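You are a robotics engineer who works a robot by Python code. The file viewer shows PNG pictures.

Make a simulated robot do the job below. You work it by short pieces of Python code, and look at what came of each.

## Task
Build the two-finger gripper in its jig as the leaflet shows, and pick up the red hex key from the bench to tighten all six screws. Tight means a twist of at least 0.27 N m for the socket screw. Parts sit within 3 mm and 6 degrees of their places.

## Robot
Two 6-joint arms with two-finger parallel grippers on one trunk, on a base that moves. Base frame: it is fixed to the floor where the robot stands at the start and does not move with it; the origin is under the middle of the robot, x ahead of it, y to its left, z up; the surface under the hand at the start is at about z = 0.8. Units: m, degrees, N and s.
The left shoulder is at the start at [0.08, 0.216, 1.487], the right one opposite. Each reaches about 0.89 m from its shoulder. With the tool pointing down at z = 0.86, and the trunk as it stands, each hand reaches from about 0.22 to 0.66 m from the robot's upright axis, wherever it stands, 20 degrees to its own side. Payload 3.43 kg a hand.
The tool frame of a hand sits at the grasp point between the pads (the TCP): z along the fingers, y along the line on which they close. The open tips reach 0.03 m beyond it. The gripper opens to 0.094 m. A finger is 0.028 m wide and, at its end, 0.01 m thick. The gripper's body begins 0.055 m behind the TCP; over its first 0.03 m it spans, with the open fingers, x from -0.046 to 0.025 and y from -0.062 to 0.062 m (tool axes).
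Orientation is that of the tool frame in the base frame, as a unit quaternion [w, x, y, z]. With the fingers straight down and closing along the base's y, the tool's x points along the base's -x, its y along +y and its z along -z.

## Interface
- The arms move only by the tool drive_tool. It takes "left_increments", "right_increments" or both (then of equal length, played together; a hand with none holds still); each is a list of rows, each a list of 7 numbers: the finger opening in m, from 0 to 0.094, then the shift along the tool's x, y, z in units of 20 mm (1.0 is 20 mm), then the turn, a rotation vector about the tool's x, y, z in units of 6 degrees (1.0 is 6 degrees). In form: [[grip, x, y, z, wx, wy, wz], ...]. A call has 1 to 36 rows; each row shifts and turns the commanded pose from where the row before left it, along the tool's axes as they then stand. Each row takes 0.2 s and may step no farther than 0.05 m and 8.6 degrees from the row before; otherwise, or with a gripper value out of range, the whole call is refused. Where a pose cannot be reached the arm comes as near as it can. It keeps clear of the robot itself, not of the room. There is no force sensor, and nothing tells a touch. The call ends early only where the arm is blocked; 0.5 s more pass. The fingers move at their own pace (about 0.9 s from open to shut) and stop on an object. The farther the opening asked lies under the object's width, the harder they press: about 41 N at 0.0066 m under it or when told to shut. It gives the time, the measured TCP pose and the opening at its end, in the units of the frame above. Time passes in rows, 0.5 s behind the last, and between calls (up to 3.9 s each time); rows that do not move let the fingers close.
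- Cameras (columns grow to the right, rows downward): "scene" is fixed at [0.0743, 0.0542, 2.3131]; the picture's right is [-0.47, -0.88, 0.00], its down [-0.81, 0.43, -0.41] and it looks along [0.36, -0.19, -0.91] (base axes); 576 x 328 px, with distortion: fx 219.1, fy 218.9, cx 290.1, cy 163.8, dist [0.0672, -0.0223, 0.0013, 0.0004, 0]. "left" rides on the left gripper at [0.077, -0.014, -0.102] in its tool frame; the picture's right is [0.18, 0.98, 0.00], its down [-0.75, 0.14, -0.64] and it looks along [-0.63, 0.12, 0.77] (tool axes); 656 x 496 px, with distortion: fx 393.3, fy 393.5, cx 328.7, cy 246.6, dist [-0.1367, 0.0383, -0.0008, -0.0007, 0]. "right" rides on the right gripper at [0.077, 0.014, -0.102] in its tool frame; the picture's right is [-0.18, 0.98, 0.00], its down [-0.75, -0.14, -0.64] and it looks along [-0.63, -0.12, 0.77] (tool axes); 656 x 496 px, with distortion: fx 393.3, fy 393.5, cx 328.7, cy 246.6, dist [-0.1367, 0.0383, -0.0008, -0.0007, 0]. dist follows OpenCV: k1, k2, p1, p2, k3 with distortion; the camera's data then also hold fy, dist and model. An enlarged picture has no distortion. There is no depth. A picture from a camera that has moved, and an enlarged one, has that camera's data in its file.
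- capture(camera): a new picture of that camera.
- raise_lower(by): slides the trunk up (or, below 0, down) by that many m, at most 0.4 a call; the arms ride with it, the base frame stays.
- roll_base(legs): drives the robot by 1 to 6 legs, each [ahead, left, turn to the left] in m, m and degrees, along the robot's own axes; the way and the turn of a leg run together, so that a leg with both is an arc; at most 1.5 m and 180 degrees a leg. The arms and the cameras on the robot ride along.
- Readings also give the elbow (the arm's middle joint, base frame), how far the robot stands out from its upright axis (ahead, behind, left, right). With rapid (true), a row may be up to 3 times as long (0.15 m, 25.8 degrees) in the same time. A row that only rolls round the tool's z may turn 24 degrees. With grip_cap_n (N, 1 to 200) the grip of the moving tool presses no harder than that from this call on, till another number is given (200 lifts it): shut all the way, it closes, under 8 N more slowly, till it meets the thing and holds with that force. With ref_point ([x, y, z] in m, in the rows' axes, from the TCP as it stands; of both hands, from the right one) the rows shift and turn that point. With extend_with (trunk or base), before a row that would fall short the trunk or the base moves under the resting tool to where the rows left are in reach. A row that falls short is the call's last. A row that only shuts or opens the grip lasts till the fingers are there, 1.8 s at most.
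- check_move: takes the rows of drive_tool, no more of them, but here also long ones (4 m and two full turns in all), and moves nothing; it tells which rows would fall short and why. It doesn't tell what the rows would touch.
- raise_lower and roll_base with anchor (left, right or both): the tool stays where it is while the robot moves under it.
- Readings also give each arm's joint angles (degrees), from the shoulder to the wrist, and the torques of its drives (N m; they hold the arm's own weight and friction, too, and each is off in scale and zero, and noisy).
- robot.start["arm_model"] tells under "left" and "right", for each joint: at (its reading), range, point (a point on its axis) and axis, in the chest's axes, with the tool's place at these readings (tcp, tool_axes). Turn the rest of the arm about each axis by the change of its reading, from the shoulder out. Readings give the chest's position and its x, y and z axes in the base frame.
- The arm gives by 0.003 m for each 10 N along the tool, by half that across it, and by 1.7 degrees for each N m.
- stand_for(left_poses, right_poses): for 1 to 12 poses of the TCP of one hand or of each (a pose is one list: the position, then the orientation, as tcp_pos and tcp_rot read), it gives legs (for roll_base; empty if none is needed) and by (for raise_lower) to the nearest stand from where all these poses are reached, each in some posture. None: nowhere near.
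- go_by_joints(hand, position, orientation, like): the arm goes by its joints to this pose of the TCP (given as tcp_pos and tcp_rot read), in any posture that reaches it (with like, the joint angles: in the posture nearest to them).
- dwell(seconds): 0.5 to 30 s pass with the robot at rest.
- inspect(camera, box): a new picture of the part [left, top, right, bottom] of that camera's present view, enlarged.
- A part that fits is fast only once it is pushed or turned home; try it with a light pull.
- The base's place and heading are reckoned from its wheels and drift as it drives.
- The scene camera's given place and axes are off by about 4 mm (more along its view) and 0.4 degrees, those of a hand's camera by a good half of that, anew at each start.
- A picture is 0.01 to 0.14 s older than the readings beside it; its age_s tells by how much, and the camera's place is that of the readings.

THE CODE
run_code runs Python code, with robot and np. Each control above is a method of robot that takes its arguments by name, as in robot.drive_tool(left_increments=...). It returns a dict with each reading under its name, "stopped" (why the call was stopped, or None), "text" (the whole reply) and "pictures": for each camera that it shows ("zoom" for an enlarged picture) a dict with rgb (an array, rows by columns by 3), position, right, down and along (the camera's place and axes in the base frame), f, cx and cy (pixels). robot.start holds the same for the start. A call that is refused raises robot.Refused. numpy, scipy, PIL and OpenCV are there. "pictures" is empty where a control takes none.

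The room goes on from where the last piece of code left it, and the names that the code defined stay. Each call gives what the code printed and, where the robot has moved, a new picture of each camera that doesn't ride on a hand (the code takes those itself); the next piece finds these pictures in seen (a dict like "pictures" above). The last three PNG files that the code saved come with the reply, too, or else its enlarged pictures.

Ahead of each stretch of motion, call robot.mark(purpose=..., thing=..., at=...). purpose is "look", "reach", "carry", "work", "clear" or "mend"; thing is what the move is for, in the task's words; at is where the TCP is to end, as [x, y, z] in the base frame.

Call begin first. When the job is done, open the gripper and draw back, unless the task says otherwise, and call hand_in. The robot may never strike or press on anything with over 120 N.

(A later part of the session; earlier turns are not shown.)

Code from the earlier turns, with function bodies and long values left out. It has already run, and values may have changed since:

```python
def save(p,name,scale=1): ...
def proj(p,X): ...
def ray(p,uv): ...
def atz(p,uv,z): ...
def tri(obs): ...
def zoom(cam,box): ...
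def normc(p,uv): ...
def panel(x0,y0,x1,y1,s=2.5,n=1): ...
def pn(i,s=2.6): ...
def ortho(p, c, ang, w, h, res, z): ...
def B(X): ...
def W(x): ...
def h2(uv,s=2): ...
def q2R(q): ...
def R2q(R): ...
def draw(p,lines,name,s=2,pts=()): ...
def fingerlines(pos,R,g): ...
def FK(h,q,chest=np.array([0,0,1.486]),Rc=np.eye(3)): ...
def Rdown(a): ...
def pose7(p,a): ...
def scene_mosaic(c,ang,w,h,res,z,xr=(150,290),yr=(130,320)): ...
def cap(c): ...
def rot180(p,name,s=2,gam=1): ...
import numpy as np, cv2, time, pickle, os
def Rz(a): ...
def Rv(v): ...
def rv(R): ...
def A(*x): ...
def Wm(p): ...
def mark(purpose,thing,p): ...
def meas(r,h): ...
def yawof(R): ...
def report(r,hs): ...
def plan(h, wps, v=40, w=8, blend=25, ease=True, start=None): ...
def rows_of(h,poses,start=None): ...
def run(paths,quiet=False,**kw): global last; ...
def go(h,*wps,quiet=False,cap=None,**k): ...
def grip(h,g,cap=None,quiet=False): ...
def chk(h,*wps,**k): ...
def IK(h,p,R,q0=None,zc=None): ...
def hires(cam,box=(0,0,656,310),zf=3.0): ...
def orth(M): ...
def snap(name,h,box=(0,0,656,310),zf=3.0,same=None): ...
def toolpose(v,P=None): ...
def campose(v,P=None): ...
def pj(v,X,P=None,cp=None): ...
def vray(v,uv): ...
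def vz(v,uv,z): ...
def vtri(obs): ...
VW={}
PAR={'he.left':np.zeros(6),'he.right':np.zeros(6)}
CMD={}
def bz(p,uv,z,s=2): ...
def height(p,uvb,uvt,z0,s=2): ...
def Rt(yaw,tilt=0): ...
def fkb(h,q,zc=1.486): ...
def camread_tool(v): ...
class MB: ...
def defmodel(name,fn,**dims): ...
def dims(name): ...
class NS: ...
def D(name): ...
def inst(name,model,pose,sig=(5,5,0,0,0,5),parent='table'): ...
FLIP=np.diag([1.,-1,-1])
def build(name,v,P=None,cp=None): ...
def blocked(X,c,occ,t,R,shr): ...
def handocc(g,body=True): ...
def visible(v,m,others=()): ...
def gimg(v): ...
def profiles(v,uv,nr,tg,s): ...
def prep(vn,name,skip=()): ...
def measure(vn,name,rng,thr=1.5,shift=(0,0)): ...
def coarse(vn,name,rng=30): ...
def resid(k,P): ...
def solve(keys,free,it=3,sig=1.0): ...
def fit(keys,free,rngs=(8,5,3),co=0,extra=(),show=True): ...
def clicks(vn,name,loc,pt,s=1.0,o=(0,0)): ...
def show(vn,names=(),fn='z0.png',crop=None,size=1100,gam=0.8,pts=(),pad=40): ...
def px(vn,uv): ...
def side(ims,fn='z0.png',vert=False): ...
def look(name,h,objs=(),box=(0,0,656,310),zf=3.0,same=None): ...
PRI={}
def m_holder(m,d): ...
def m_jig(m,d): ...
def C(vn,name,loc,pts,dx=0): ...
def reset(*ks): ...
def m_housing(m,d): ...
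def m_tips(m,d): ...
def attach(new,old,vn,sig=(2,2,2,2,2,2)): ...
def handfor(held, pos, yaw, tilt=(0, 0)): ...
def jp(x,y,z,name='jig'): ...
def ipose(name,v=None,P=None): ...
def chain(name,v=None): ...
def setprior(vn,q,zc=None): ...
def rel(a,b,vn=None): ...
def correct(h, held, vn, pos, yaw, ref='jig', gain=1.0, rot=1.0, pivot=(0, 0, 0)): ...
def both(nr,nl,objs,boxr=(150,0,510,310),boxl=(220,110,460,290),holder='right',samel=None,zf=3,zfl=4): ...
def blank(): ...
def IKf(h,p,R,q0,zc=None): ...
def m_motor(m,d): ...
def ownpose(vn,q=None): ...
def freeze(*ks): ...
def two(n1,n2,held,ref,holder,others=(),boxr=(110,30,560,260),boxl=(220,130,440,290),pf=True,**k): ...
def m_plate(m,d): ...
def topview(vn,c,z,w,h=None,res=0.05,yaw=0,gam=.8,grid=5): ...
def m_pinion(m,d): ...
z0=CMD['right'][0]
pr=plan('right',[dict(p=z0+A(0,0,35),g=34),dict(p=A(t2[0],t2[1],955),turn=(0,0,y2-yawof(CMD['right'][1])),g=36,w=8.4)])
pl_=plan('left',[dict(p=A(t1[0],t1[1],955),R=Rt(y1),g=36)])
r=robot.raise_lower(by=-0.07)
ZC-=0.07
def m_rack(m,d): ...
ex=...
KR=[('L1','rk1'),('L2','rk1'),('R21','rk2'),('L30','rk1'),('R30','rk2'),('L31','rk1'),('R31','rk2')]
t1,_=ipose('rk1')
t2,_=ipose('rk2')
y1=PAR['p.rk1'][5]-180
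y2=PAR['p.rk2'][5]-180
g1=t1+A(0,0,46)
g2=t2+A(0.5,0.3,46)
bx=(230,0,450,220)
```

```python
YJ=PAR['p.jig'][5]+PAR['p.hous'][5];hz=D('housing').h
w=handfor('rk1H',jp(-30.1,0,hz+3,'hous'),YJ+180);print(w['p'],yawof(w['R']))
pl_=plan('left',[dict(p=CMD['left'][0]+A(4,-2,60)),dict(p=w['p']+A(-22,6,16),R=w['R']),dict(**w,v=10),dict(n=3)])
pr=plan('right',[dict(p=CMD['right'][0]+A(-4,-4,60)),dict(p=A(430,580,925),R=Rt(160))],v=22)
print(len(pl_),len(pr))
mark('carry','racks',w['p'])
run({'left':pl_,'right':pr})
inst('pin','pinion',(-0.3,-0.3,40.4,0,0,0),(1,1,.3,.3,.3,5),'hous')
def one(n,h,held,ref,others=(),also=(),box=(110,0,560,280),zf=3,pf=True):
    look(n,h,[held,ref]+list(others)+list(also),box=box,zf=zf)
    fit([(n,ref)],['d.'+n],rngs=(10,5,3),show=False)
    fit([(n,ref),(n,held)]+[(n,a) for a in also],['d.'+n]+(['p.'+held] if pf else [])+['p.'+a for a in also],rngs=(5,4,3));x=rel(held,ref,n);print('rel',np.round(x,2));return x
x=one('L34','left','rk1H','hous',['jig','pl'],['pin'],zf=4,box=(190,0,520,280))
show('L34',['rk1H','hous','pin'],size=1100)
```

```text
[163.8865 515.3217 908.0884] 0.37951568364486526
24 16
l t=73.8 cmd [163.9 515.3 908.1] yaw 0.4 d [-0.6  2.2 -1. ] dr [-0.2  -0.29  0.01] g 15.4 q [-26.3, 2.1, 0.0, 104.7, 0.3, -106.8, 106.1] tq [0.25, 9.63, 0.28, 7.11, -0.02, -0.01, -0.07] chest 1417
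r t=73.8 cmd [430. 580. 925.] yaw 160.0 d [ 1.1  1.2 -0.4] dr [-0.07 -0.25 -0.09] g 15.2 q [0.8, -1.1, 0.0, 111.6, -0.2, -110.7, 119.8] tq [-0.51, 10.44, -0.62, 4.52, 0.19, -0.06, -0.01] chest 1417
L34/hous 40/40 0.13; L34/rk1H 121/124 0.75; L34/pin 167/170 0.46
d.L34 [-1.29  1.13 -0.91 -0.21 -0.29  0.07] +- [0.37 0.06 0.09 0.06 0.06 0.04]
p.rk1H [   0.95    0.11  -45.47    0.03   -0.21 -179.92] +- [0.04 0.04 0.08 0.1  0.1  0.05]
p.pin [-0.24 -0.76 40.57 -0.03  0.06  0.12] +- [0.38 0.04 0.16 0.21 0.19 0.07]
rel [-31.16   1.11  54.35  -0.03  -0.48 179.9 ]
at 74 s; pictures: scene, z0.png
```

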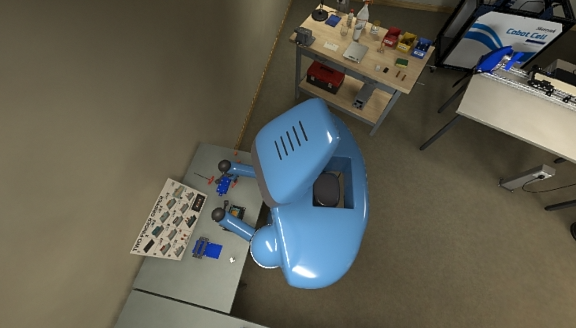

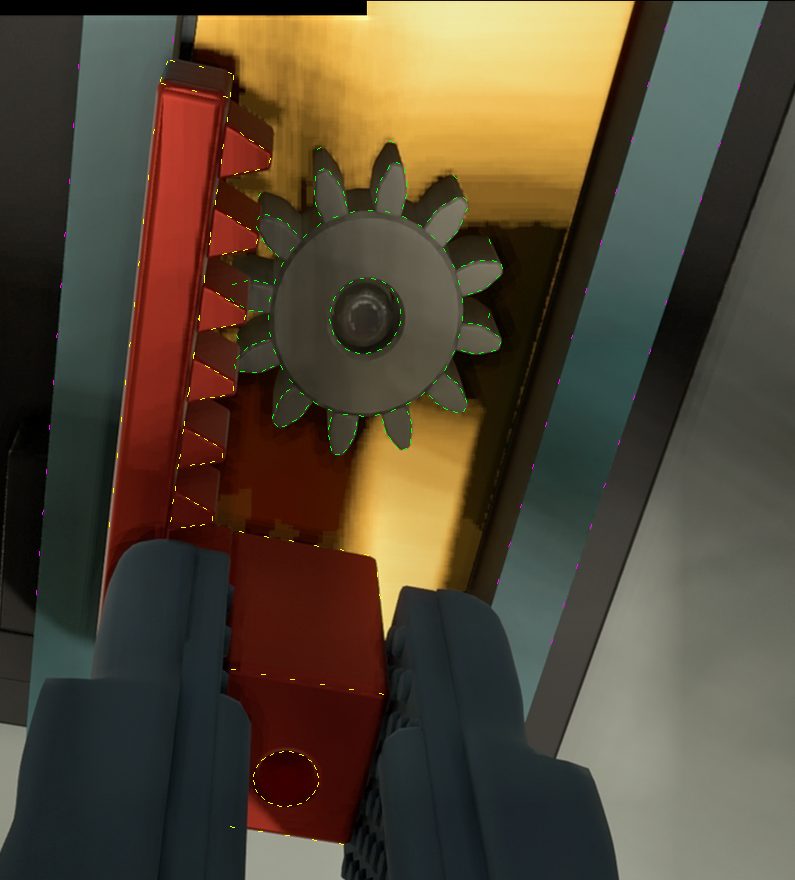

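```python
p=CMD['left'][0]+A(0.7,-0.9,-0.8);R=Rv([0,0.3,0])@CMD['left'][1];p=p+A(0.24,0,0)
go('left',dict(p=p,R=R,n=2),dict(p=p-A(0,0,5),n=3),blend=5,ease=False)
x=one('L35','left','rk1H','hous',['jig','pl'],['pin'],zf=4,box=(190,0,520,280))
if x[2]<49.5:
    go('left',dict(p=CMD['left'][0]-A(0,0,x[2]-40.2+1.2)),v=3)
    x=one('L36','left','rk1H','hous',['jig','pl'],['pin'],zf=4,box=(190,0,520,280));show('L36',['rk1H','hous','pin'],size=800)
else: show('L35',['rk1H','hous','pin'],size=800)
```

```text
l t=75.2 cmd [164.8 514.4 902.3] yaw 0.4 d [ 1.6  1.7 -0.1] dr [ 0.11 -0.1   0.01] g 15.4 q [-26.9, 1.8, 0.0, 104.0, -0.2, -105.6, 106.6] tq [0.33, 10.22, 0.17, 7.03, 0.0, 0.02, -0.02] chest 1417
L35/hous 53/55 0.14; L35/rk1H 121/124 0.88; L35/pin 164/169 0.52
d.L35 [-0.5   0.92 -1.2   0.08 -0.18  0.11] +- [0.11 0.05 0.08 0.06 0.06 0.04]
p.rk1H [   1.01    0.16  -45.39    0.14   -0.34 -179.96] +- [0.04 0.04 0.08 0.1  0.1  0.05]
p.pin [-0.31 -0.76 40.61 -0.06  0.04  0.12] +- [0.1  0.04 0.15 0.22 0.18 0.07]
rel [-29.71   0.26  48.33   0.37  -0.2  179.9 ]
l t=76.6 cmd [164.8 514.4 893. ] yaw 0.4 d [0.  1.8 1.5] dr [ 0.15 -0.21  0.01] g 15.4 q [-26.8, 1.5, 0.0, 103.0, -0.1, -104.2, 106.5] tq [0.36, 8.87, 0.29, 5.39, 0.03, 0.02, -0.01] chest 1417
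L36/hous 64/66 0.16; L36/rk1H 120/124 0.83; L36/pin 168/170 0.47
d.L36 [-1.21  0.14  0.81  0.14 -0.29  0.09] +- [0.1  0.04 0.07 0.06 0.06 0.03]
p.rk1H [   0.99    0.11  -45.43    0.11   -0.34 -179.85] +- [0.04 0.04 0.08 0.1  0.1  0.05]
p.pin [-0.39 -0.8  40.73 -0.11  0.06  0.69] +- [0.09 0.04 0.14 0.21 0.18 0.07]
rel [-30.37  -0.53  40.97   0.41  -0.31 179.98]
at 77 s; pictures: scene, z0.png
```

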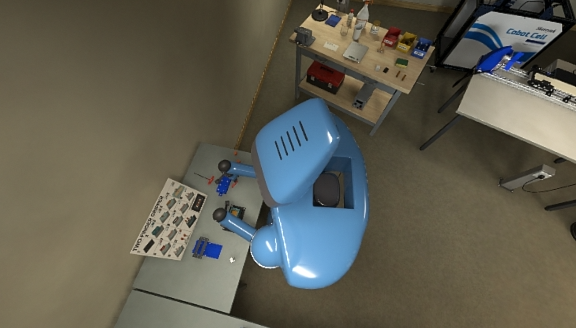

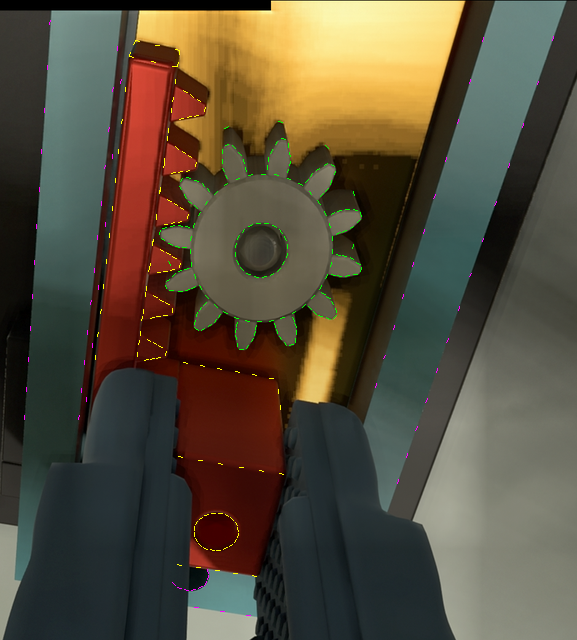

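```python
go('left',dict(p=CMD['left'][0]+A(0.2,0.6,1.2),n=2),ease=False,quiet=True)
mark('clear','rack',CMD['left'][0]+A(0,0,30))
grip('left',24,quiet=True)
wl=dict(p=A(30,440,925),R=Rt(-155,26),g=80)
pl_=plan('left',[dict(p=CMD['left'][0]+A(0,0,26),g=28),dict(p=A(110,480,930),R=Rt(-60,4),g=50,w=8.4),dict(**wl,w=8.4)])
w=handfor('rk2H',jp(29.8,-0.4,hz+3,'hous'),YJ);print(w['p'],yawof(w['R']))
pr=plan('right',[dict(n=9),dict(p=w['p']+A(22,6,14),R=w['R'],v=25),dict(**w,v=8),dict(n=3)])
print(len(pl_),len(pr),IK('left',wl['p'],wl['R']))
mark('carry','rack',w['p'])
run({'left':pl_,'right':pr})
inst('rkL','rack',(-30.2,0,40.7,0,0,180),(1,1,.3,.3,.3,1),'hous')
x=one('R37','right','rk2H','hous',['jig','pl'],['pin','rkL'],zf=4,box=(140,0,470,280))
look('L37','left',['hous','jig','rkL','rk2H','pin'],box=(220,110,440,290),zf=4);VW['L37']['holder']='R37'
fit([('L37','hous')],['d.L37'],rngs=(10,5,3),co=15)
fit([('R37','hous'),('R37','rk2H'),('R37','pin'),('R37','rkL'),('L37','hous'),('L37','rk2H'),('L37','rkL')],['d.R37','d.L37','p.rk2H','p.pin','p.rkL'],rngs=(5,3));print(rel('rk2H','hous','R37'))
side([show('R37',['rk2H','hous','pin','rkL'],None,size=900),show('L37',['rk2H','hous','pin','rkL'],None,size=700)])
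```

```text
[224.476  515.7116 908.1854] -179.13173705919323
22 26 (array([  15.1,  -14. ,    0. ,  120.1,   27. , -104.8,  -83.5]), 0.0)
l t=83.3 cmd [ 30. 440. 925.] yaw -155.0 d [-0.2  1.7 -1.1] dr [ 0.26 -0.32 -0.02] g 80.7 q [15.5, -13.9, 0.0, 120.0, 27.4, -104.7, -83.8] tq [0.02, 4.42, 0.34, 6.82, 0.41, 0.03, 0.0] chest 1417
r t=83.3 cmd [224.5 515.7 908.2] yaw -179.1 d [0.2 1.  0.5] dr [0.21 0.14 0.03] g 15.2 q [-33.7, 4.1, 0.0, 102.4, -0.3, -106.8, 133.4] tq [-0.64, 12.01, -0.97, 4.1, 0.07, -0.14, -0.04] chest 1417
R37/hous 48/48 0.25; R37/rk2H 106/109 0.27; R37/pin 169/169 0.36; R37/rkL 100/111 0.97
d.R37 [-0.31 -0.68 -0.94  0.09  0.04  0.05] +- [0.35 0.06 0.09 0.06 0.06 0.04]
p.rk2H [  0.06  -0.07 -45.78   0.14  -0.22 179.9 ] +- [0.05 0.08 0.1  0.18 0.11 0.09]
p.pin [-0.33 -0.83 40.35 -0.09  0.07  0.64] +- [0.36 0.04 0.17 0.21 0.19 0.07]
p.rkL [-30.3    0.15  40.56  -0.09   0.5  180.49] +- [0.36 0.05 0.21 0.13 0.11 0.07]
rel [29.51 -0.99 54.11 -0.16 -0.21  0.19]
L37/hous 189/193 0.27
d.L37 [-1.13  0.29 -0.73  0.3  -0.31  0.07] +- [0.15 0.15 0.15 0.04 0.03 0.04]
R37/hous 49/49 0.27; R37/rk2H 108/109 0.44; R37/pin 169/169 0.34; R37/rkL 95/107 0.59; L37/hous 190/194 0.26; L37/rk2H 104/104 1.26; L37/rkL 72/74 0.70
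d.R37 [-0.21 -0.72 -1.11  0.11  0.05  0.04] +- [0.1  0.05 0.07 0.05 0.05 0.03]
d.L37 [-1.12  0.27 -0.68  0.27 -0.31  0.09] +- [0.14 0.15 0.14 0.04 0.03 0.03]
p.rk2H [ -0.07   0.02 -46.15  -0.    -0.27 179.88] +- [0.03 0.06 0.07 0.15 0.08 0.07]
p.pin [-0.26 -0.84 40.26 -0.06  0.09  0.63] +- [0.11 0.04 0.17 0.22 0.19 0.07]
p.rkL [-30.34   0.57  40.3    0.63   0.69 180.23] +- [0.1  0.05 0.05 0.11 0.08 0.06]
[29.7264 -1.1038 53.5736  0.0018 -0.1438  0.1622]
at 83 s; pictures: scene, z0.png
```

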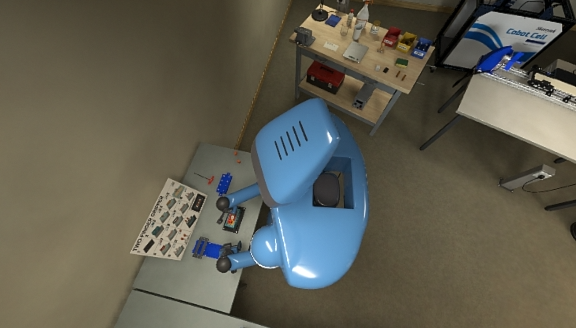

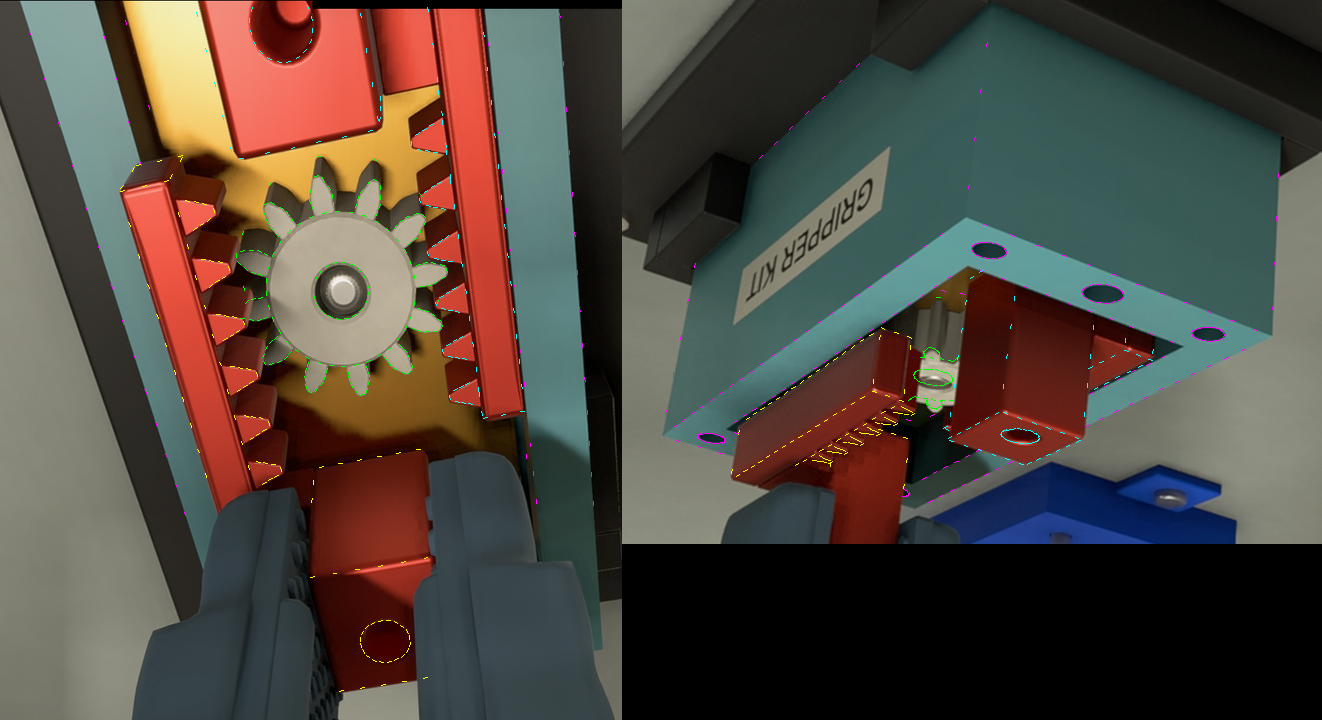

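```python
p=CMD['right'][0]+A(0.2,0.45,-0.5)
go('right',dict(p=p,n=2),dict(p=p-A(0,0,5),n=4),blend=5,ease=False)
x=one('R38','right','rk2H','hous',['jig','pl','rkL'],['pin'],zf=4,box=(140,0,470,280))
if x[2]<49.6:
    go('right',dict(p=CMD['right'][0]-A(0,0,x[2]-40.3+1.0)),v=3)
    x=one('R39','right','rk2H','hous',['jig','pl','rkL'],['pin'],zf=4,box=(140,0,470,280));show('R39',['rk2H','hous','pin'],size=800)
else: show('R38',['rk2H','hous','pin'],size=800)
```

```text
r t=85.4 cmd [224.7 516.2 902.7] yaw -179.1 d [-0.3  0.9  0.3] dr [ 0.25  0.03 -0.08] g 15.2 q [-33.7, 4.0, 0.0, 101.8, -0.4, -105.9, 133.6] tq [-1.28, 11.48, -1.22, 5.06, 0.18, -0.27, -0.02] chest 1417
R38/hous 49/50 0.21; R38/rk2H 107/109 0.30; R38/pin 167/167 0.34
d.R38 [-0.45 -0.72  0.07  0.27  0.1  -0.14] +- [0.13 0.05 0.08 0.06 0.06 0.04]
p.rk2H [  0.03  -0.03 -45.88   0.25  -0.24 179.89] +- [0.05 0.08 0.1  0.18 0.11 0.09]
p.pin [-0.23 -0.81 40.39 -0.09  0.12  0.6 ] +- [0.12 0.04 0.17 0.21 0.19 0.07]
rel [29.55 -0.49 49.52 -0.09 -0.13 -0.01]
r t=86.7 cmd [224.7 516.2 892.5] yaw -179.1 d [0.6 1.3 2.2] dr [ 0.28  0.29 -0.22] g 15.2 q [-33.7, 3.7, 0.0, 100.6, -0.4, -104.2, 133.6] tq [-1.37, 9.79, -1.34, 2.65, 0.63, -0.4, -0.11] chest 1417
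R39/hous 65/69 0.23; R39/rk2H 107/109 0.34; R39/pin 170/170 0.28
d.R39 [-0.15 -0.83  1.61  0.4   0.22 -0.11] +- [0.11 0.04 0.07 0.06 0.06 0.03]
p.rk2H [  0.01  -0.15 -45.85  -0.03  -0.13 179.95] +- [0.05 0.09 0.11 0.19 0.12 0.1 ]
p.pin [-0.28 -0.81 40.49 -0.13  0.06  0.58] +- [0.1  0.04 0.15 0.2  0.18 0.07]
rel [29.78 -0.38 40.87  0.32 -0.12  0.07]
at 87 s; pictures: scene, z0.png
```

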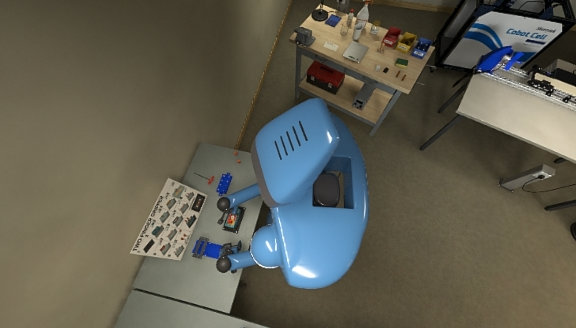

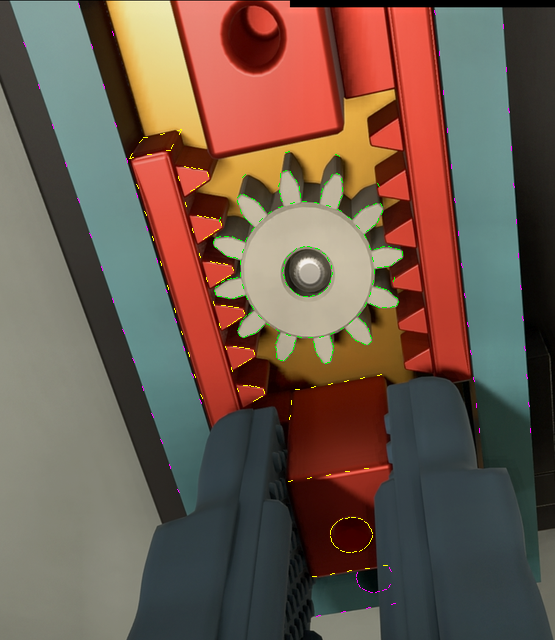

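```python
go('right',dict(p=CMD['right'][0]+A(0,0.2,1.5),n=1),ease=False,quiet=True)
mark('clear','rack',CMD['right'][0]+A(0,0,30))
grip('right',24,quiet=True)
inst('rkR','rack',(29.8,-0.3,40.7,0,0,0),(1,1,.3,.3,.3,1),'hous')
def m_pin(m,d):
    m.cur='top';m.circ(0,0,d.L-d.c,d.r,16);m.cur='flat';m.circ(0,0,d.L,d.r-d.c,12);m.cur='side';m.sil(0,0,d.r,d.c,d.L-d.c,14);m.cur='bot';m.circ(0,0,d.c,d.r,16);m.ocyl(0,0,d.r,d.c,d.L-d.c)
defmodel('dowel',m_pin,r=(3,.2),L=(20,0),c=(.9,.3))
def m_screw(m,d):
    # origin at the underside of the head
    m.cur='top';m.circ(0,0,d.hh-d.c,d.R,24);m.cur='head';m.sil(0,0,d.R,0,d.hh-d.c,5);m.cur='under';m.circ(0,0,0.1,d.R,20);m.ocyl(0,0,d.R,0,d.hh-d.c)
    m.cur='shank';m.sil(0,0,d.r,-d.L+.5,0,12);m.cur='tip';m.circ(0,0,-d.L+.5,d.r,16);m.ocyl(0,0,d.r,-d.L+.5,0)
    m.cur='hex'
    for k in range(6): m.line(Rz(60*k)@A(d.hx,0,d.hh),Rz(60*k+60)@A(d.hx,0,d.hh),3,.25)
defmodel('screw',m_screw,R=(4.25,.2),hh=(5,.4),c=(.3,.2),r=(2.5,.1),L=(14,0),hx=(2.5,.3))
show('R1',['holder'],None,size=650);a=[px('R1',p) for p in((424,71),(259,71))]
show('R2',['holder'],None,size=650)
im=side([show('R1',['holder'],None,size=650),show('R2',['holder'],None,size=650)])
b=[px('R2',(p[0]-650,p[1])) for p in((1164,329),(1030,254))]
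T=[vtri([(VW['R1'],a[i]),(VW['R2'],b[i])]) for i in range(2)];print(T)
p1=T[0][0];w=dict(p=A(p1[0]+8,p1[1],888),R=Rt(180.6),g=22)
mark('reach','pin',w['p'])
go('right',dict(p=CMD['right'][0]+A(0,0,28),g=26),dict(p=w['p']+A(-20,-18,22),R=w['R']),dict(**w,v=15))
look('R40','right',['holder'],box=(100,0,560,230),zf=4)
show('R40',['holder'],crop=[0,0,3000,3000],size=1300)
```

```text
[(array([357.1701, 649.2229, 822.8431]), [array([-2. ,  2.3]), array([ 2.9, -0.7])]), (array([392.0316, 648.6067, 825.6315]), [array([-1.1,  1.2]), array([ 1.7, -0.4])])]
r t=90.3 cmd [365.2 649.2 888. ] yaw -179.4 d [ 0.3 -0.6  1.2] dr [-0.15  0.07  0.3 ] g 22.4 q [-6.2, 10.6, 0.0, 90.8, 0.1, -101.4, 106.2] tq [-0.65, 14.24, -0.35, 5.21, -0.03, 0.05, 0.03] chest 1417
at 90 s; pictures: scene, z0.png
```

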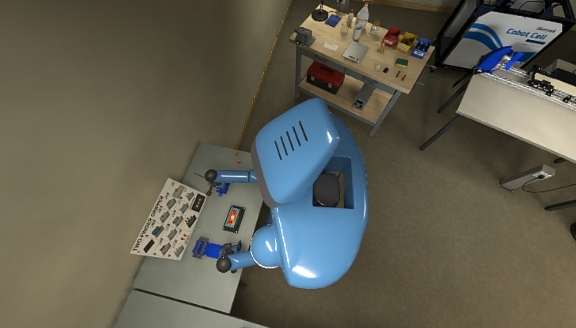

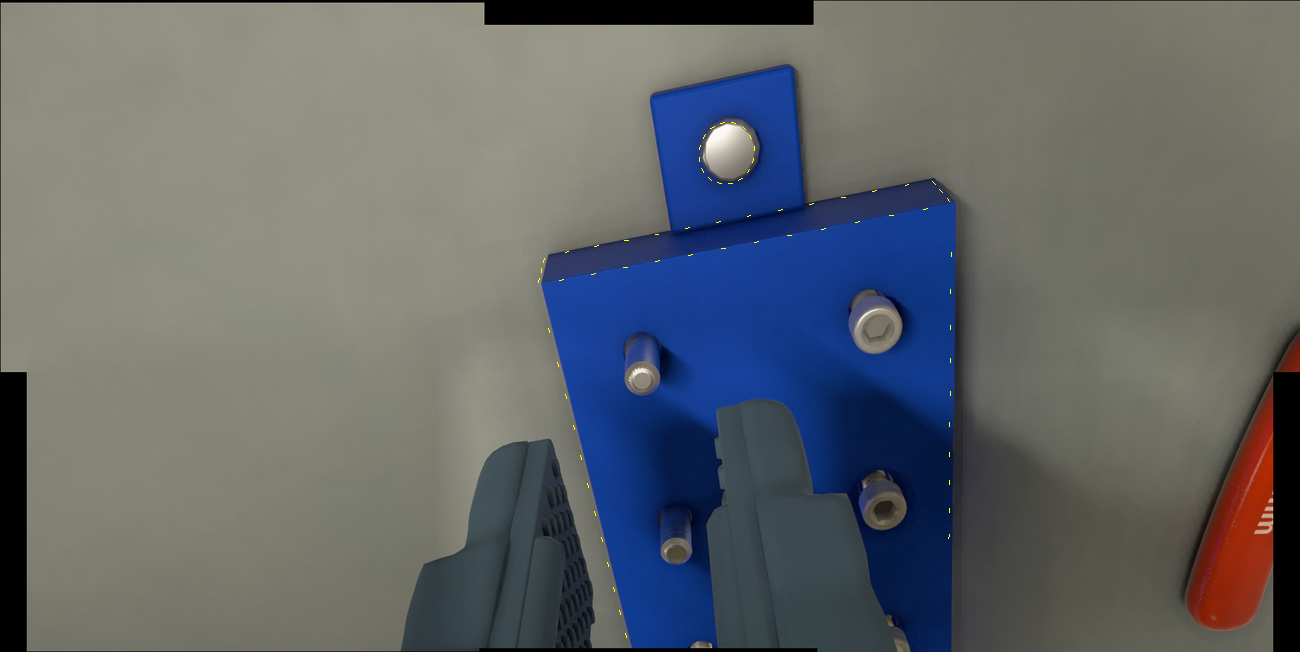

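```python
P40=[px('R40',p) for p in((642,381),(676,553),(876,328),(884,510))]
PRI['m.holder']=(PAR['m.holder'].copy(),A(.3,.3,.3,.5,.5,.3))
fit([('R40','holder')],['d.R40'],rngs=(10,5,3))
fit([('R40','holder'),('R1','holder'),('R2','holder')],['d.R40','d.R1','d.R2','p.holder','m.holder'],rngs=(4,3))
show('R2',['holder'],None,size=650);show('R1',['holder'],None,size=650)
look('R40z','right',[],box=(295,100,405,200),zf=5.5,same='R40')
side([show('R1',['holder'],None,size=650),show('R2',['holder'],None,size=650),show('R40z',[],None,size=650)])
print([vz(VW['R40'],p,827) for p in P40])
```

```text
R40/holder 66/68 0.40
d.R40 [-0.69 -1.38  0.15 -0.03  0.07  0.15] +- [0.08 0.08 0.12 0.06 0.06 0.04]
R40/holder 65/68 0.32; R1/holder 61/64 0.13; R2/holder 119/119 0.17
d.R40 [-0.71 -0.92  0.2  -0.01  0.08  0.14] +- [0.26 0.26 0.23 0.06 0.06 0.05]
d.R1 [-0.33  0.02  0.24  0.    0.    0.01] +- [0.28 0.29 0.31 0.05 0.05 0.05]
d.R2 [0.01 0.07 0.15 0.21 0.24 0.1 ] +- [0.27 0.28 0.28 0.05 0.05 0.05]
p.holder [409.09 668.91   0.     0.     0.     0.55] +- [0.29 0.27 0.   0.   0.   0.05]
m.holder {'a': 67.44, 'b': 34.97, 'h': 15.5, 'tx': 79.75, 'tz': 6.48, 'tr': 4.71} +- [0.08 0.05 0.11 0.09 0.15 0.03]
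[array([357.6516, 648.1882, 827.    ]), array([392.8452, 648.5525, 827.    ]), array([355.4712, 687.9767, 827.    ]), array([390.3312, 688.4625, 827.    ])]
at 90 s; pictures: z0.png
```

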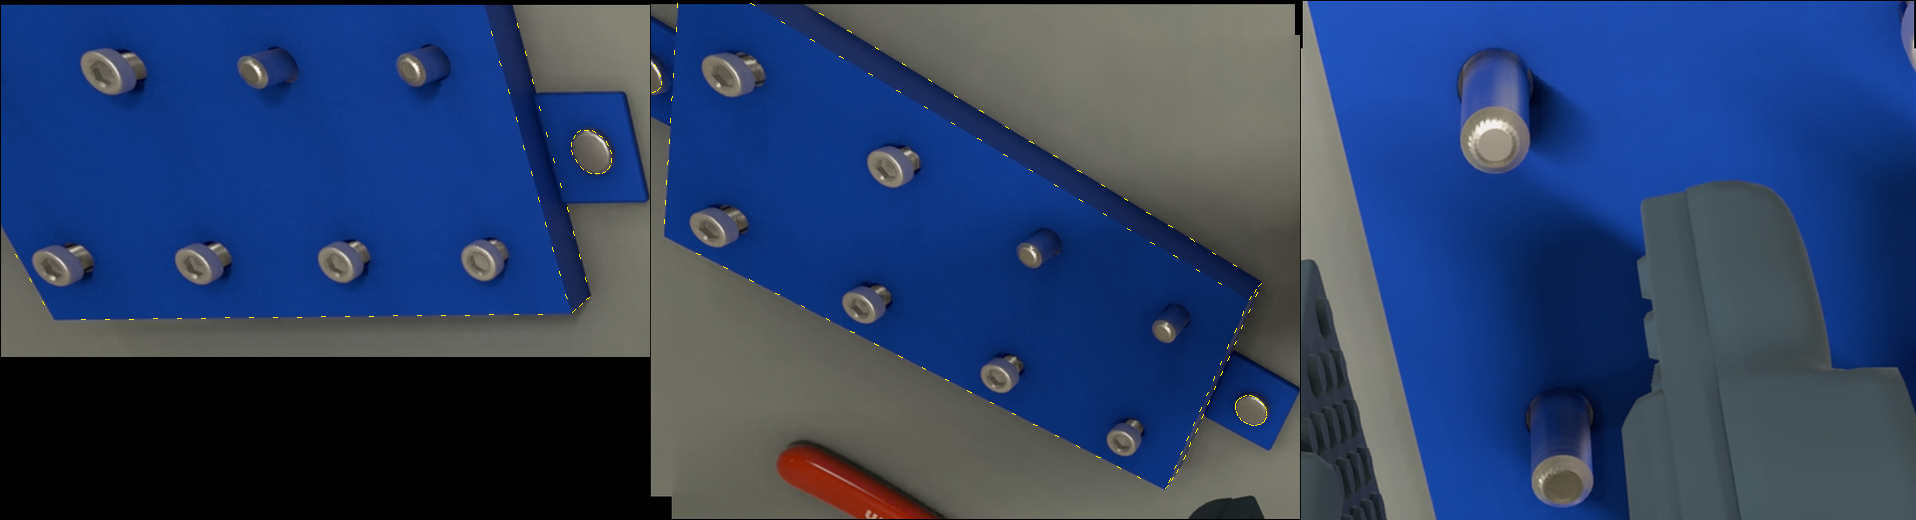

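```python
freeze('m.holder','p.holder')
c1={'dA':(416,68),'dB':(253,71),'s4':(105,73),'s0':(482,261),'s1':(339,262),'s2':(196,264),'s3':(56,266)}
c2={'dA':(1164,330),'dB':(1031,254),'s4':(888,168),'s5':(727,77),'s0':(1122,440),'s1':(999,377),'s2':(861,305),'s3':(712,228)}
c4=dict(zip(['dA','dB','s0','s1'],P40))
th,Rh=ipose('holder');LOC={}
for k in c2:
    ob=[(VW['R2'],px('R2',(c2[k][0]-650,c2[k][1])))]
    if k in c1: ob.append((VW['R1'],px('R1',c1[k])))
    if k in c4: ob.append((VW['R40'],c4[k]))
    if len(ob)>1: X,e=vtri(ob);LOC[k]=Rh.T@(X-th);print(k,LOC[k],e)
for k,(x,y) in dict(dA=(-52.5,-20),dB=(-17.5,-20)).items(): inst(k,'dowel',(x,y,LOC[k][2]-20,0,0,0),(.3,.3,1,1.5,1.5,0),'holder')
for k,(x,y) in dict(s0=(-52.5,20),s1=(-17.5,20),s2=(17.5,20),s3=(52.5,20),s4=(17.5,-20),s5=(52.5,-20)).items(): inst(k,'screw',(x,y,LOC['s0'][2]-5,0,0,0),(.4,.4,1,1,1,30),'holder')
ALLH=['holder','dA','dB','s0','s1','s2','s3','s4','s5']
for n in('R1','R2','R40','R40z'): VW[n]['objs']=ALLH;VW[n].setdefault('skip',{}).update({s:('hex',) for s in ALLH[3:]})
fit([(n,o) for n in('R1','R2','R40') for o in ALLH[1:]],['p.'+o for o in ALLH[1:]]+['m.dowel','m.screw'],rngs=(5,3,2))
side([show('R2',ALLH[1:],None,size=800),show('R40',ALLH[1:],None,size=800)])
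```

```text
dA [-52.388  -20.1086  26.5888] [array([ 0.3, -0.4]), array([-4. ,  0.3]), array([-0.4, -7.1])]
dB [-17.4283 -20.2057  27.3655] [array([-2.1,  0.3]), array([-1. , -0.6]), array([-1.4, -3.9])]
s4 [ 17.7122 -19.704   23.7193] [array([-0.3,  0.1]), array([ 0.2, -0.2])]
s0 [-52.2247  20.185   23.1942] [array([ 0.3, -0.2]), array([-1. ,  0.2]), array([ 0.2, -1.9])]
s1 [-17.6925  19.8678  24.3548] [array([-1. ,  0.1]), array([-1.1,  0.8]), array([-2.3, -3.7])]
s2 [17.7439 19.9904 23.6239] [array([ 0.4, -0.1]), array([-0.3,  0.3])]
s3 [52.5637 20.1371 23.4304] [array([ 0.8, -0.1]), array([-0.5,  0.4])]
R1/dA 46/46 0.38; R1/dB 47/48 0.40; R1/s0 42/45 0.89; R1/s1 43/45 0.87; R1/s2 38/45 0.89; R1/s3 35/45 0.70; R1/s4 31/45 0.62; R2/dA 42/46 0.26; R2/dB 47/48 0.23; R2/s0 41/45 0.99; R2/s1 36/45 1.03; R2/s2 38/45 1.03; R2/s3 30/45 0.81; R2/s4 37/45 0.80; R2/s5 34/45 0.67; R40/dA 44/46 0.44; R40/dB 47/48 0.34; R40/s0 32/45 0.83; R40/s4 3/3 0.38
p.dA [-52.59 -20.05   8.34   0.     0.05   0.  ] +- [0.12 0.07 0.12 0.26 0.44 0.  ]
p.dB [-17.56 -19.98   8.71   0.14   0.14   0.  ] +- [0.12 0.07 0.1  0.26 0.45 0.  ]
p.s0 [-52.42  20.09  18.24   1.68  -1.34  44.25] +- [0.05 0.04 0.14 0.69 0.77 1.06]
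p.s1 [-17.57  20.05  18.51   0.2    0.39  23.47] +- [0.07 0.07 0.16 0.87 0.87 2.36]
p.s2 [17.58 20.18 17.88  1.1  -1.83 37.27] +- [0.08 0.07 0.15 0.83 0.82 2.1 ]
p.s3 [52.57 20.24 18.7   0.5   0.1  23.4 ] +- [0.09 0.08 0.16 0.87 0.9  5.84]
p.s4 [ 17.52 -19.93  18.75   0.02  -0.07 -31.97] +- [0.07 0.06 0.13 0.84 0.89 1.8 ]
p.s5 [ 52.53 -19.92  18.38  -0.15   0.02 -37.98] +- [0.25 0.25 0.48 0.9  0.92 3.19]
m.dowel {'r': 3.0, 'L': 20.0, 'c': 0.97} +- [0.01 0.   0.03]
m.screw {'R': 4.06, 'hh': 3.96, 'c': 0.56, 'r': 2.5, 'L': 14.0, 'hx': 2.5} +- [0.02 0.19 0.18 0.1  0.   0.3 ]
at 90 s; pictures: z0.png
```

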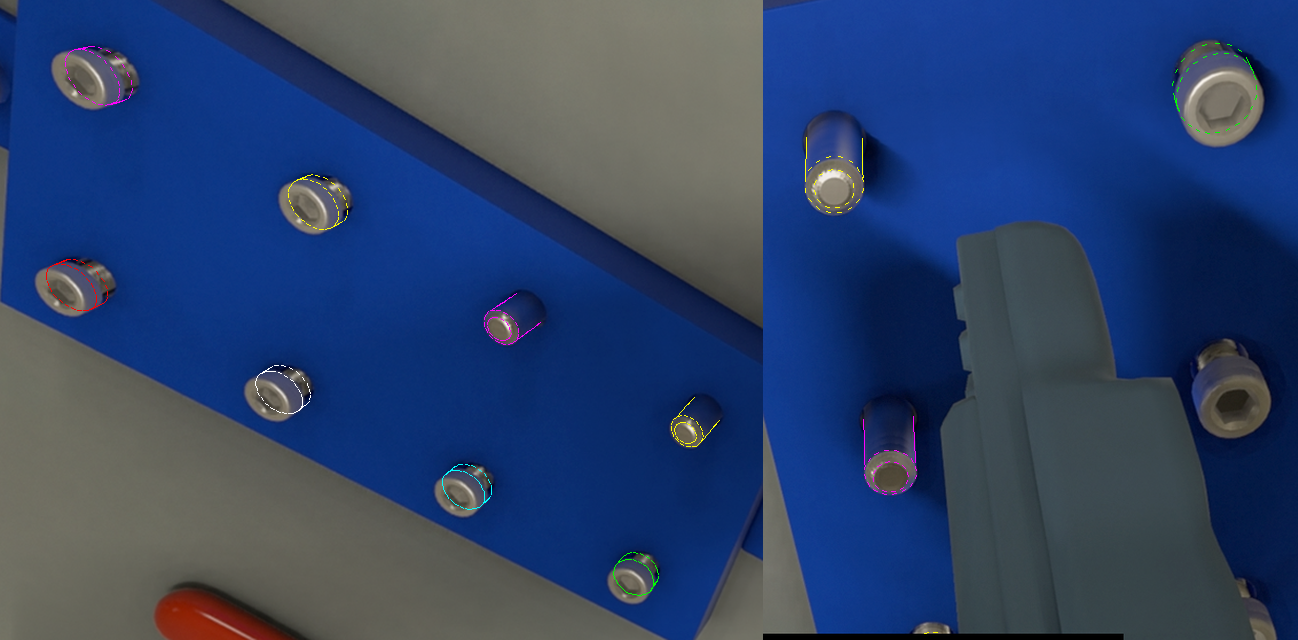

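```python
for k,(x,y) in dict(s0=(-52.5,20),s1=(-17.5,20),s2=(17.5,20),s3=(52.5,20),s4=(17.5,-20),s5=(52.5,-20)).items(): inst(k,'screw',(x,y,20.6,0,0,0),(.3,.3,.6,.7,.7,0),'holder')
reset('m.screw')
fit([(n,o) for n in('R1','R2','R40') for o in ALLH[3:]],['p.'+o for o in ALLH[3:]]+['m.screw'],rngs=(5,3,2))
im1=show('R2',ALLH[3:],None,size=700)
freeze('m.dowel')
t,_=ipose('dA');top=t[2]+20;g=A(t[0]+8+.4,t[1]+.5,top-7+30)
mark('reach','pin',g)
go('right',dict(p=g+A(0,0,12),g=18),dict(p=g,g=17,v=6),v=14)
look('R41','right',ALLH,box=(180,20,480,230),zf=4);VW['R41']['skip']={s:('hex',) for s in ALLH[3:]}
fit([('R41','holder'),('R41','dA'),('R41','s0')],['d.R41'],rngs=(10,5,3));print(rel('dA','tips','R41'))
side([im1,show('R41',['holder','dA','s0'],None,size=700)])
```

```text
R1/s0 44/44 0.24; R1/s1 45/45 0.24; R1/s2 47/47 0.29; R1/s3 47/47 0.30; R1/s4 47/47 0.27; R2/s0 45/45 0.21; R2/s1 47/47 0.17; R2/s2 47/47 0.21; R2/s3 47/47 0.25; R2/s4 45/45 0.18; R2/s5 47/47 0.23; R40/s0 41/45 0.35
p.s0 [-52.61  19.95  20.72  -0.32   0.23   0.  ] +- [0.05 0.04 0.12 0.49 0.51 0.  ]
p.s1 [-17.59  20.05  20.63  -0.33   0.24   0.  ] +- [0.06 0.06 0.13 0.57 0.55 0.  ]
p.s2 [17.45 20.11 20.55 -0.29  0.33  0.  ] +- [0.07 0.06 0.12 0.52 0.54 0.  ]
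p.s3 [52.52 20.17 20.44 -0.19  0.22  0.  ] +- [0.07 0.06 0.12 0.5  0.53 0.  ]
p.s4 [ 17.58 -19.87  20.36  -0.29   0.48   0.  ] +- [0.06 0.04 0.12 0.49 0.58 0.  ]
p.s5 [ 52.49 -19.96  20.65  -0.18   0.22   0.  ] +- [0.18 0.17 0.34 0.57 0.58 0.  ]
m.screw {'R': 4.09, 'hh': 5.1, 'c': 0.27, 'r': 2.53, 'L': 14.0, 'hx': 2.5} +- [0.01 0.19 0.18 0.05 0.   0.3 ]
r t=91.8 cmd [365.1 648.9 851.6] yaw -179.4 d [-0.4 -1.3  1.3] dr [-0.15  0.07  0.3 ] g 17.6 q [-6.2, 10.4, 0.0, 84.6, 0.1, -95.2, 106.1] tq [-0.38, 14.35, -0.43, 4.01, 0.04, -0.03, -0.01] chest 1417
R41/holder 54/57 0.69; R41/dA 48/48 0.39; R41/s0 41/45 0.69
d.R41 [-0.17 -0.51  0.9  -0.1  -0.05  0.19] +- [0.05 0.03 0.08 0.05 0.05 0.03]
[  8.2676  -0.2013 -43.8888  -0.1468  -0.1242 179.7576]
at 92 s; pictures: scene, z0.png
```

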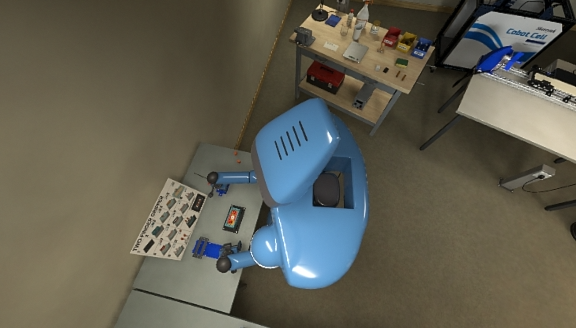

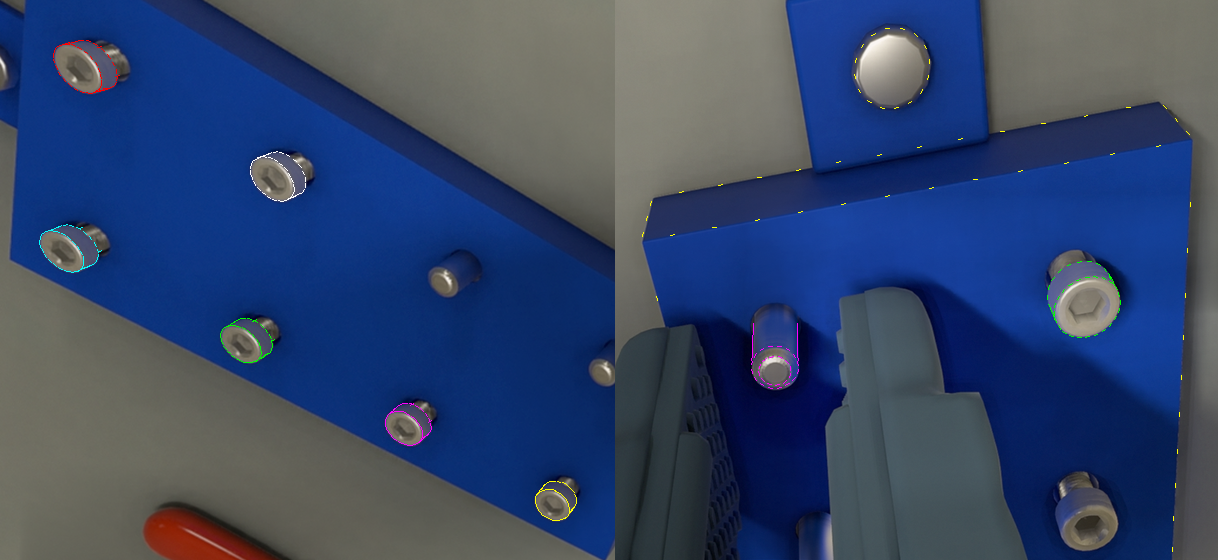

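```python
freeze('m.screw')
go('right',dict(p=CMD['right'][0]-A(0,0,1.2),g=10,n=1),ease=False,quiet=True)
grip('right',0)
look('R42','right',ALLH,box=(180,20,480,230),zf=4);VW['R42']['skip']={s:('hex',) for s in ALLH[3:]}
fit([('R42','holder'),('R42','s0')],['d.R42'],rngs=(10,5,3));print(rel('dA','tips','R42'))
attach('dH','dA','R42',sig=(.2,.15,.3,1,1,0));PAR['p.dH'][[1,5]]=0;PRI['p.dH'][0][[1,5]]=0
hx=D('housing').hx
tg=jp(hx,0,hz+8,'hous');Rw=Rt(180+YJ);w=dict(p=tg-Rw@FLIP@PAR['p.dH'][:3],R=Rw);print(w['p'])
mark('carry','pin',w['p'])
go('right',dict(p=CMD['right'][0]+A(0,0,16),v=9),dict(p=CMD['right'][0]+A(-10,-12,55)),dict(p=w['p']+A(10,12,8),R=Rw),dict(**w,v=8),dict(n=2),blend=15)
look('R43','right',['hous','dH','rkR','rkL','jig'],box=(200,0,460,230),zf=4);look('L43','left',['hous','dH','rkR','rkL','jig'],box=(220,110,440,290),zf=4);VW['L43']['holder']='R43'
fit([('R43','hous'),('L43','hous')],['d.R43','d.L43'],rngs=(10,5,3))
side([show('R43',['hous','dH'],None,size=900),show('L43',['hous','dH'],None,size=800)])
```

```text
r t=93.3 cmd [365.1 648.9 850.4] yaw -179.4 d [0.  1.  0.9] dr [-0.15  0.07  0.3 ] g 4.4 q [-6.2, 10.5, 0.0, 84.1, 0.1, -94.8, 106.1] tq [-0.5, 14.59, -0.42, 4.63, 0.05, -0.04, 0.02] chest 1417
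R42/holder 51/56 0.44; R42/s0 45/45 0.47
d.R42 [-0.32 -0.06  0.44 -0.15  0.01  0.17] +- [0.06 0.04 0.1  0.05 0.05 0.04]
[  8.0766   0.2197 -42.2448  -0.1897  -0.0605 179.7724]
[256.6055 516.4527 909.7736]
r t=96.0 cmd [256.6 516.5 909.8] yaw -179.4 d [ 1.8 -0.7  0.4] dr [-0.15  0.07  0.12] g 4.4 q [-29.7, 0.7, 0.0, 106.9, 0.1, -107.6, 129.7] tq [-0.59, 11.09, -0.96, 3.74, 0.05, 0.02, 0.04] chest 1417
R43/hous 111/115 0.20; L43/hous 198/204 0.28
d.R43 [ 0.49 -1.47  0.   -0.06  0.06  0.14] +- [0.07 0.05 0.08 0.05 0.06 0.03]
d.L43 [-1.12  0.51 -0.71  0.3  -0.31  0.06] +- [0.14 0.15 0.15 0.04 0.03 0.04]
at 96 s; pictures: scene, z0.png
```

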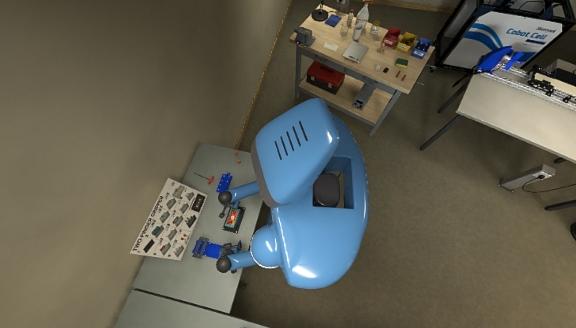

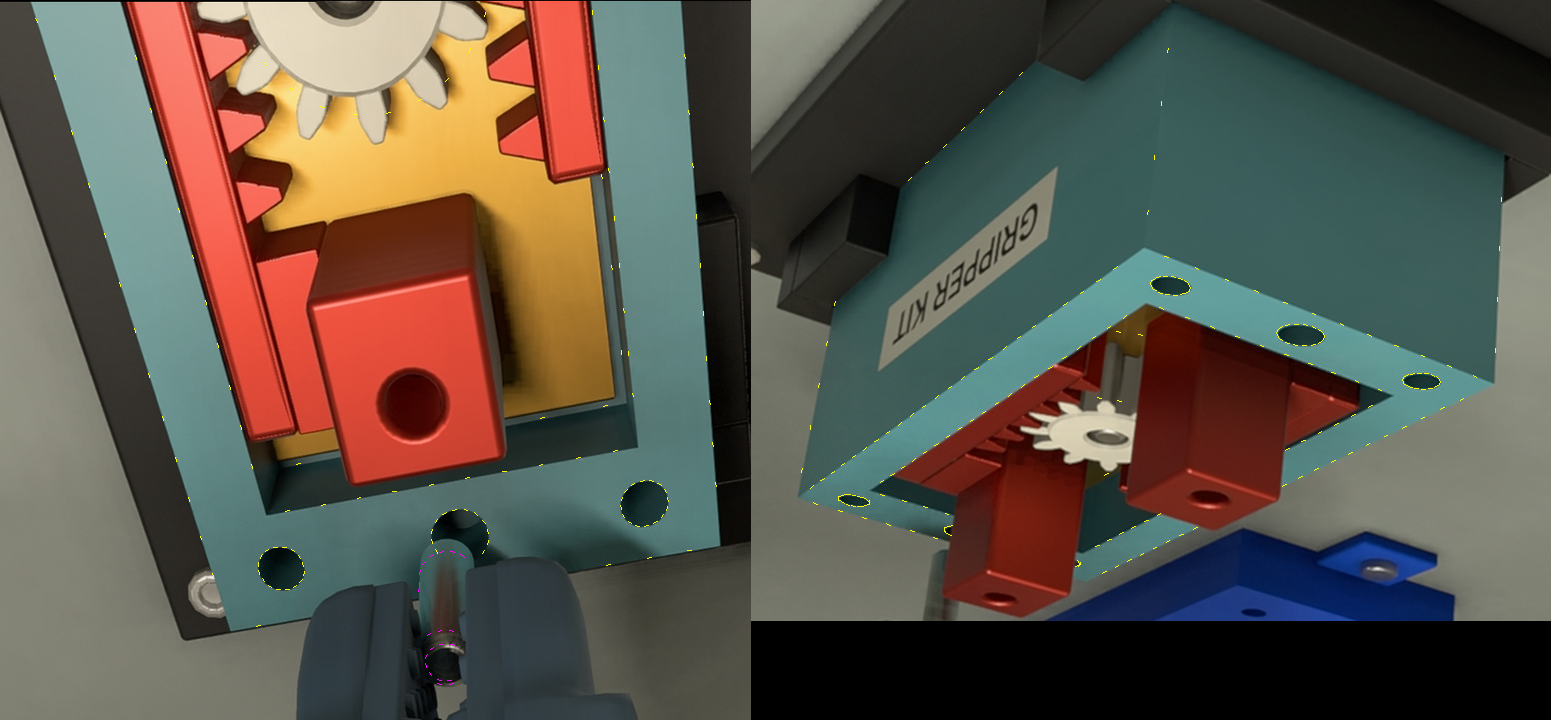

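```python
def m_pin(m,d):
    # origin at the top
    m.cur='top';m.circ(0,0,-d.c,d.r,16);m.cur='side';m.sil(0,0,d.r,-d.L+d.c,-d.c,18);m.cur='bot';m.circ(0,0,-d.L+d.c,d.r,24);m.ocyl(0,0,d.r,-d.L+d.c,-d.c);m.cur='flat';m.circ(0,0,0,d.r-d.c,12)
defmodel('dowel',m_pin,r=(3,.01),L=(23,2),c=(.97,.01))
for k in('dA','dB','dH'): PAR['p.'+k][2]+=20;PRI['p.'+k][0][2]+=20
look('R43z','right',['hous','dH','rkR','rkL'],box=(290,110,400,215),zf=6,same='R43')
look('L43z','left',['hous','dH','rkR','rkL'],box=(230,220,340,300),zf=6,same='L43');VW['L43z']['holder']='R43'
for n in('L43','L43z'): del VW[n]['og']
VW['L43z']['skip']={'dH':('top','flat')};VW['R43z']['skip']={'dH':('flat',)}
fit([('R43z','dH'),('L43z','dH')],['p.dH','m.dowel'],rngs=(12,6,4,3))
print(rel('dH','hous','R43'))
side([show('R43z',['hous','dH'],None,size=800),show('L43z',['hous','dH'],None,size=800,crop=[0,0,900,900])])
```

```text
R43z/dH 21/21 0.18; L43z/dH 6/6 1.62
p.dH [  7.92  -0.   -22.09   0.14   0.46   0.  ] +- [0.12 0.09 0.21 0.25 0.31 0.  ]
m.dowel {'r': 3.0, 'L': 24.26, 'c': 0.97} +- [0.01 0.22 0.01]
[  54.2117   -1.5133   80.3445   -0.2266   -0.4071 -179.8577]
at 96 s; pictures: z0.png
```

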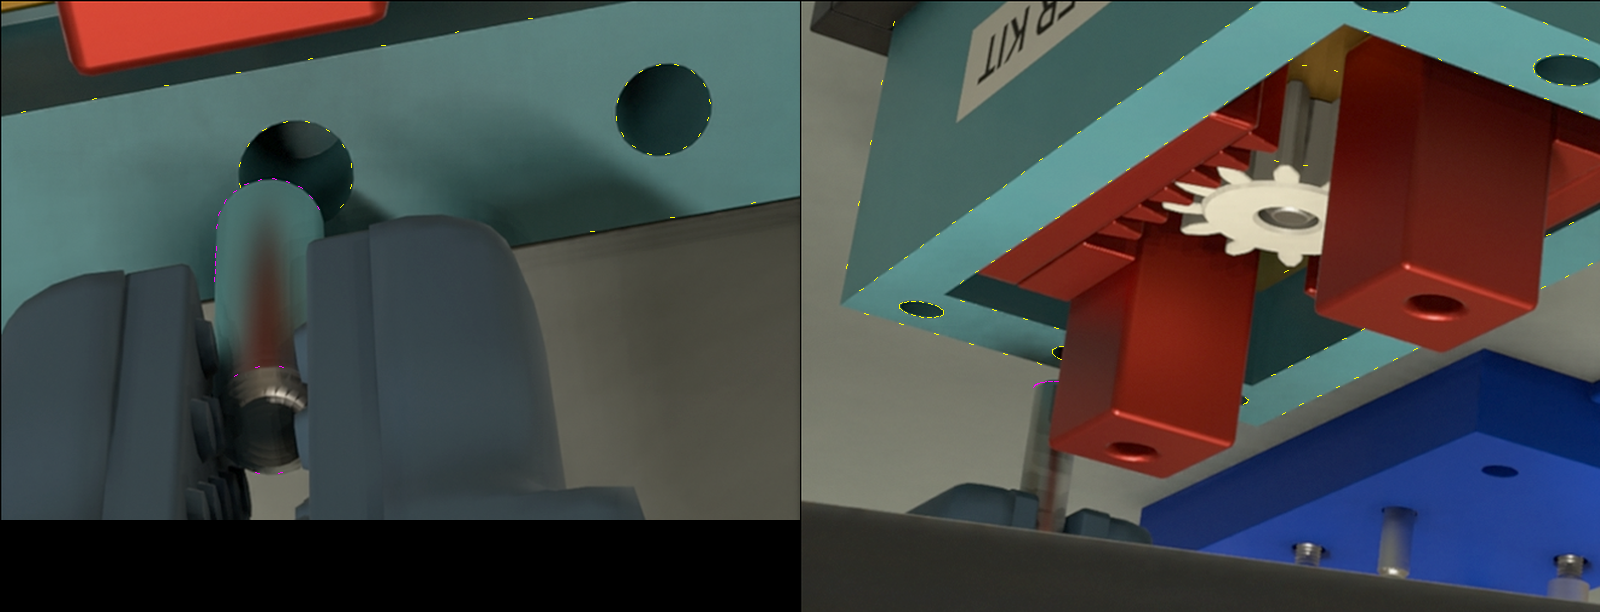

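```python
PAR['m.dowel'][1]=24.1;freeze('m.dowel');freeze('p.dH');PRI['p.dH']=(PAR['p.dH'].copy(),A(.15,.1,.2,.3,.3,0))
def tip(held,vn,L,ref='hous'):
    t,R=ipose(held,VW[vn]);t2,R2=ipose(ref);return R2.T@(t-R[:,2]*L-t2)
CNT=[44]
def nn(h):
    CNT[0]+=1;return h[0].upper()+str(CNT[0])
def pinlook(h='right',held='dH',L=24.1,objs=('rkR','rkL','jig'),ref='hous',box=(200,0,460,230),zbox=(290,110,400,215),pf=True,skip=('flat',)):
    n=nn(h);look(n,h,[ref,held]+list(objs),box=box,zf=3.5);look(n+'z',h,[ref,held]+list(objs),box=zbox,zf=6,same=n);VW[n+'z']['skip']={held:skip}
    fit([(n,ref),(n+'z',ref)],['d.'+n],rngs=(10,5,3),show=False)
    if pf: fit([(n+'z',held)],['p.'+held],rngs=(6,3),show=False)
    x=tip(held,n,L,ref);print(n,'tip',np.round(x,2),'d',np.round(PAR['d.'+n],2),'held',np.round(PAR['p.'+held],2));return n,x
x=tip('dH','R43',24.1);e=A(hx,0,hz+0.9)-x
go('right',dict(p=CMD['right'][0]+e*A(.6,.6,1),n=3),dict(n=2),ease=False)
n,x=pinlook();show(n+'z',['hous','dH'],size=600)
```

```text
r t=97.1 cmd [256.1 517.4 906.6] yaw -179.4 d [ 0.3 -0.2  0.5] dr [-0.15  0.07  0.27] g 4.4 q [-29.7, 0.8, 0.0, 106.2, 0.1, -107.1, 129.7] tq [-0.78, 11.37, -0.69, 4.33, 0.06, -0.1, -0.04] chest 1417
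R45 tip [53.24 -0.72 53.4 ] d [-0.14 -1.53  0.31 -0.12  0.03  0.14] held [  7.91  -0.02 -22.07   0.16   0.27   0.  ]
at 97 s; pictures: scene, z0.png
```

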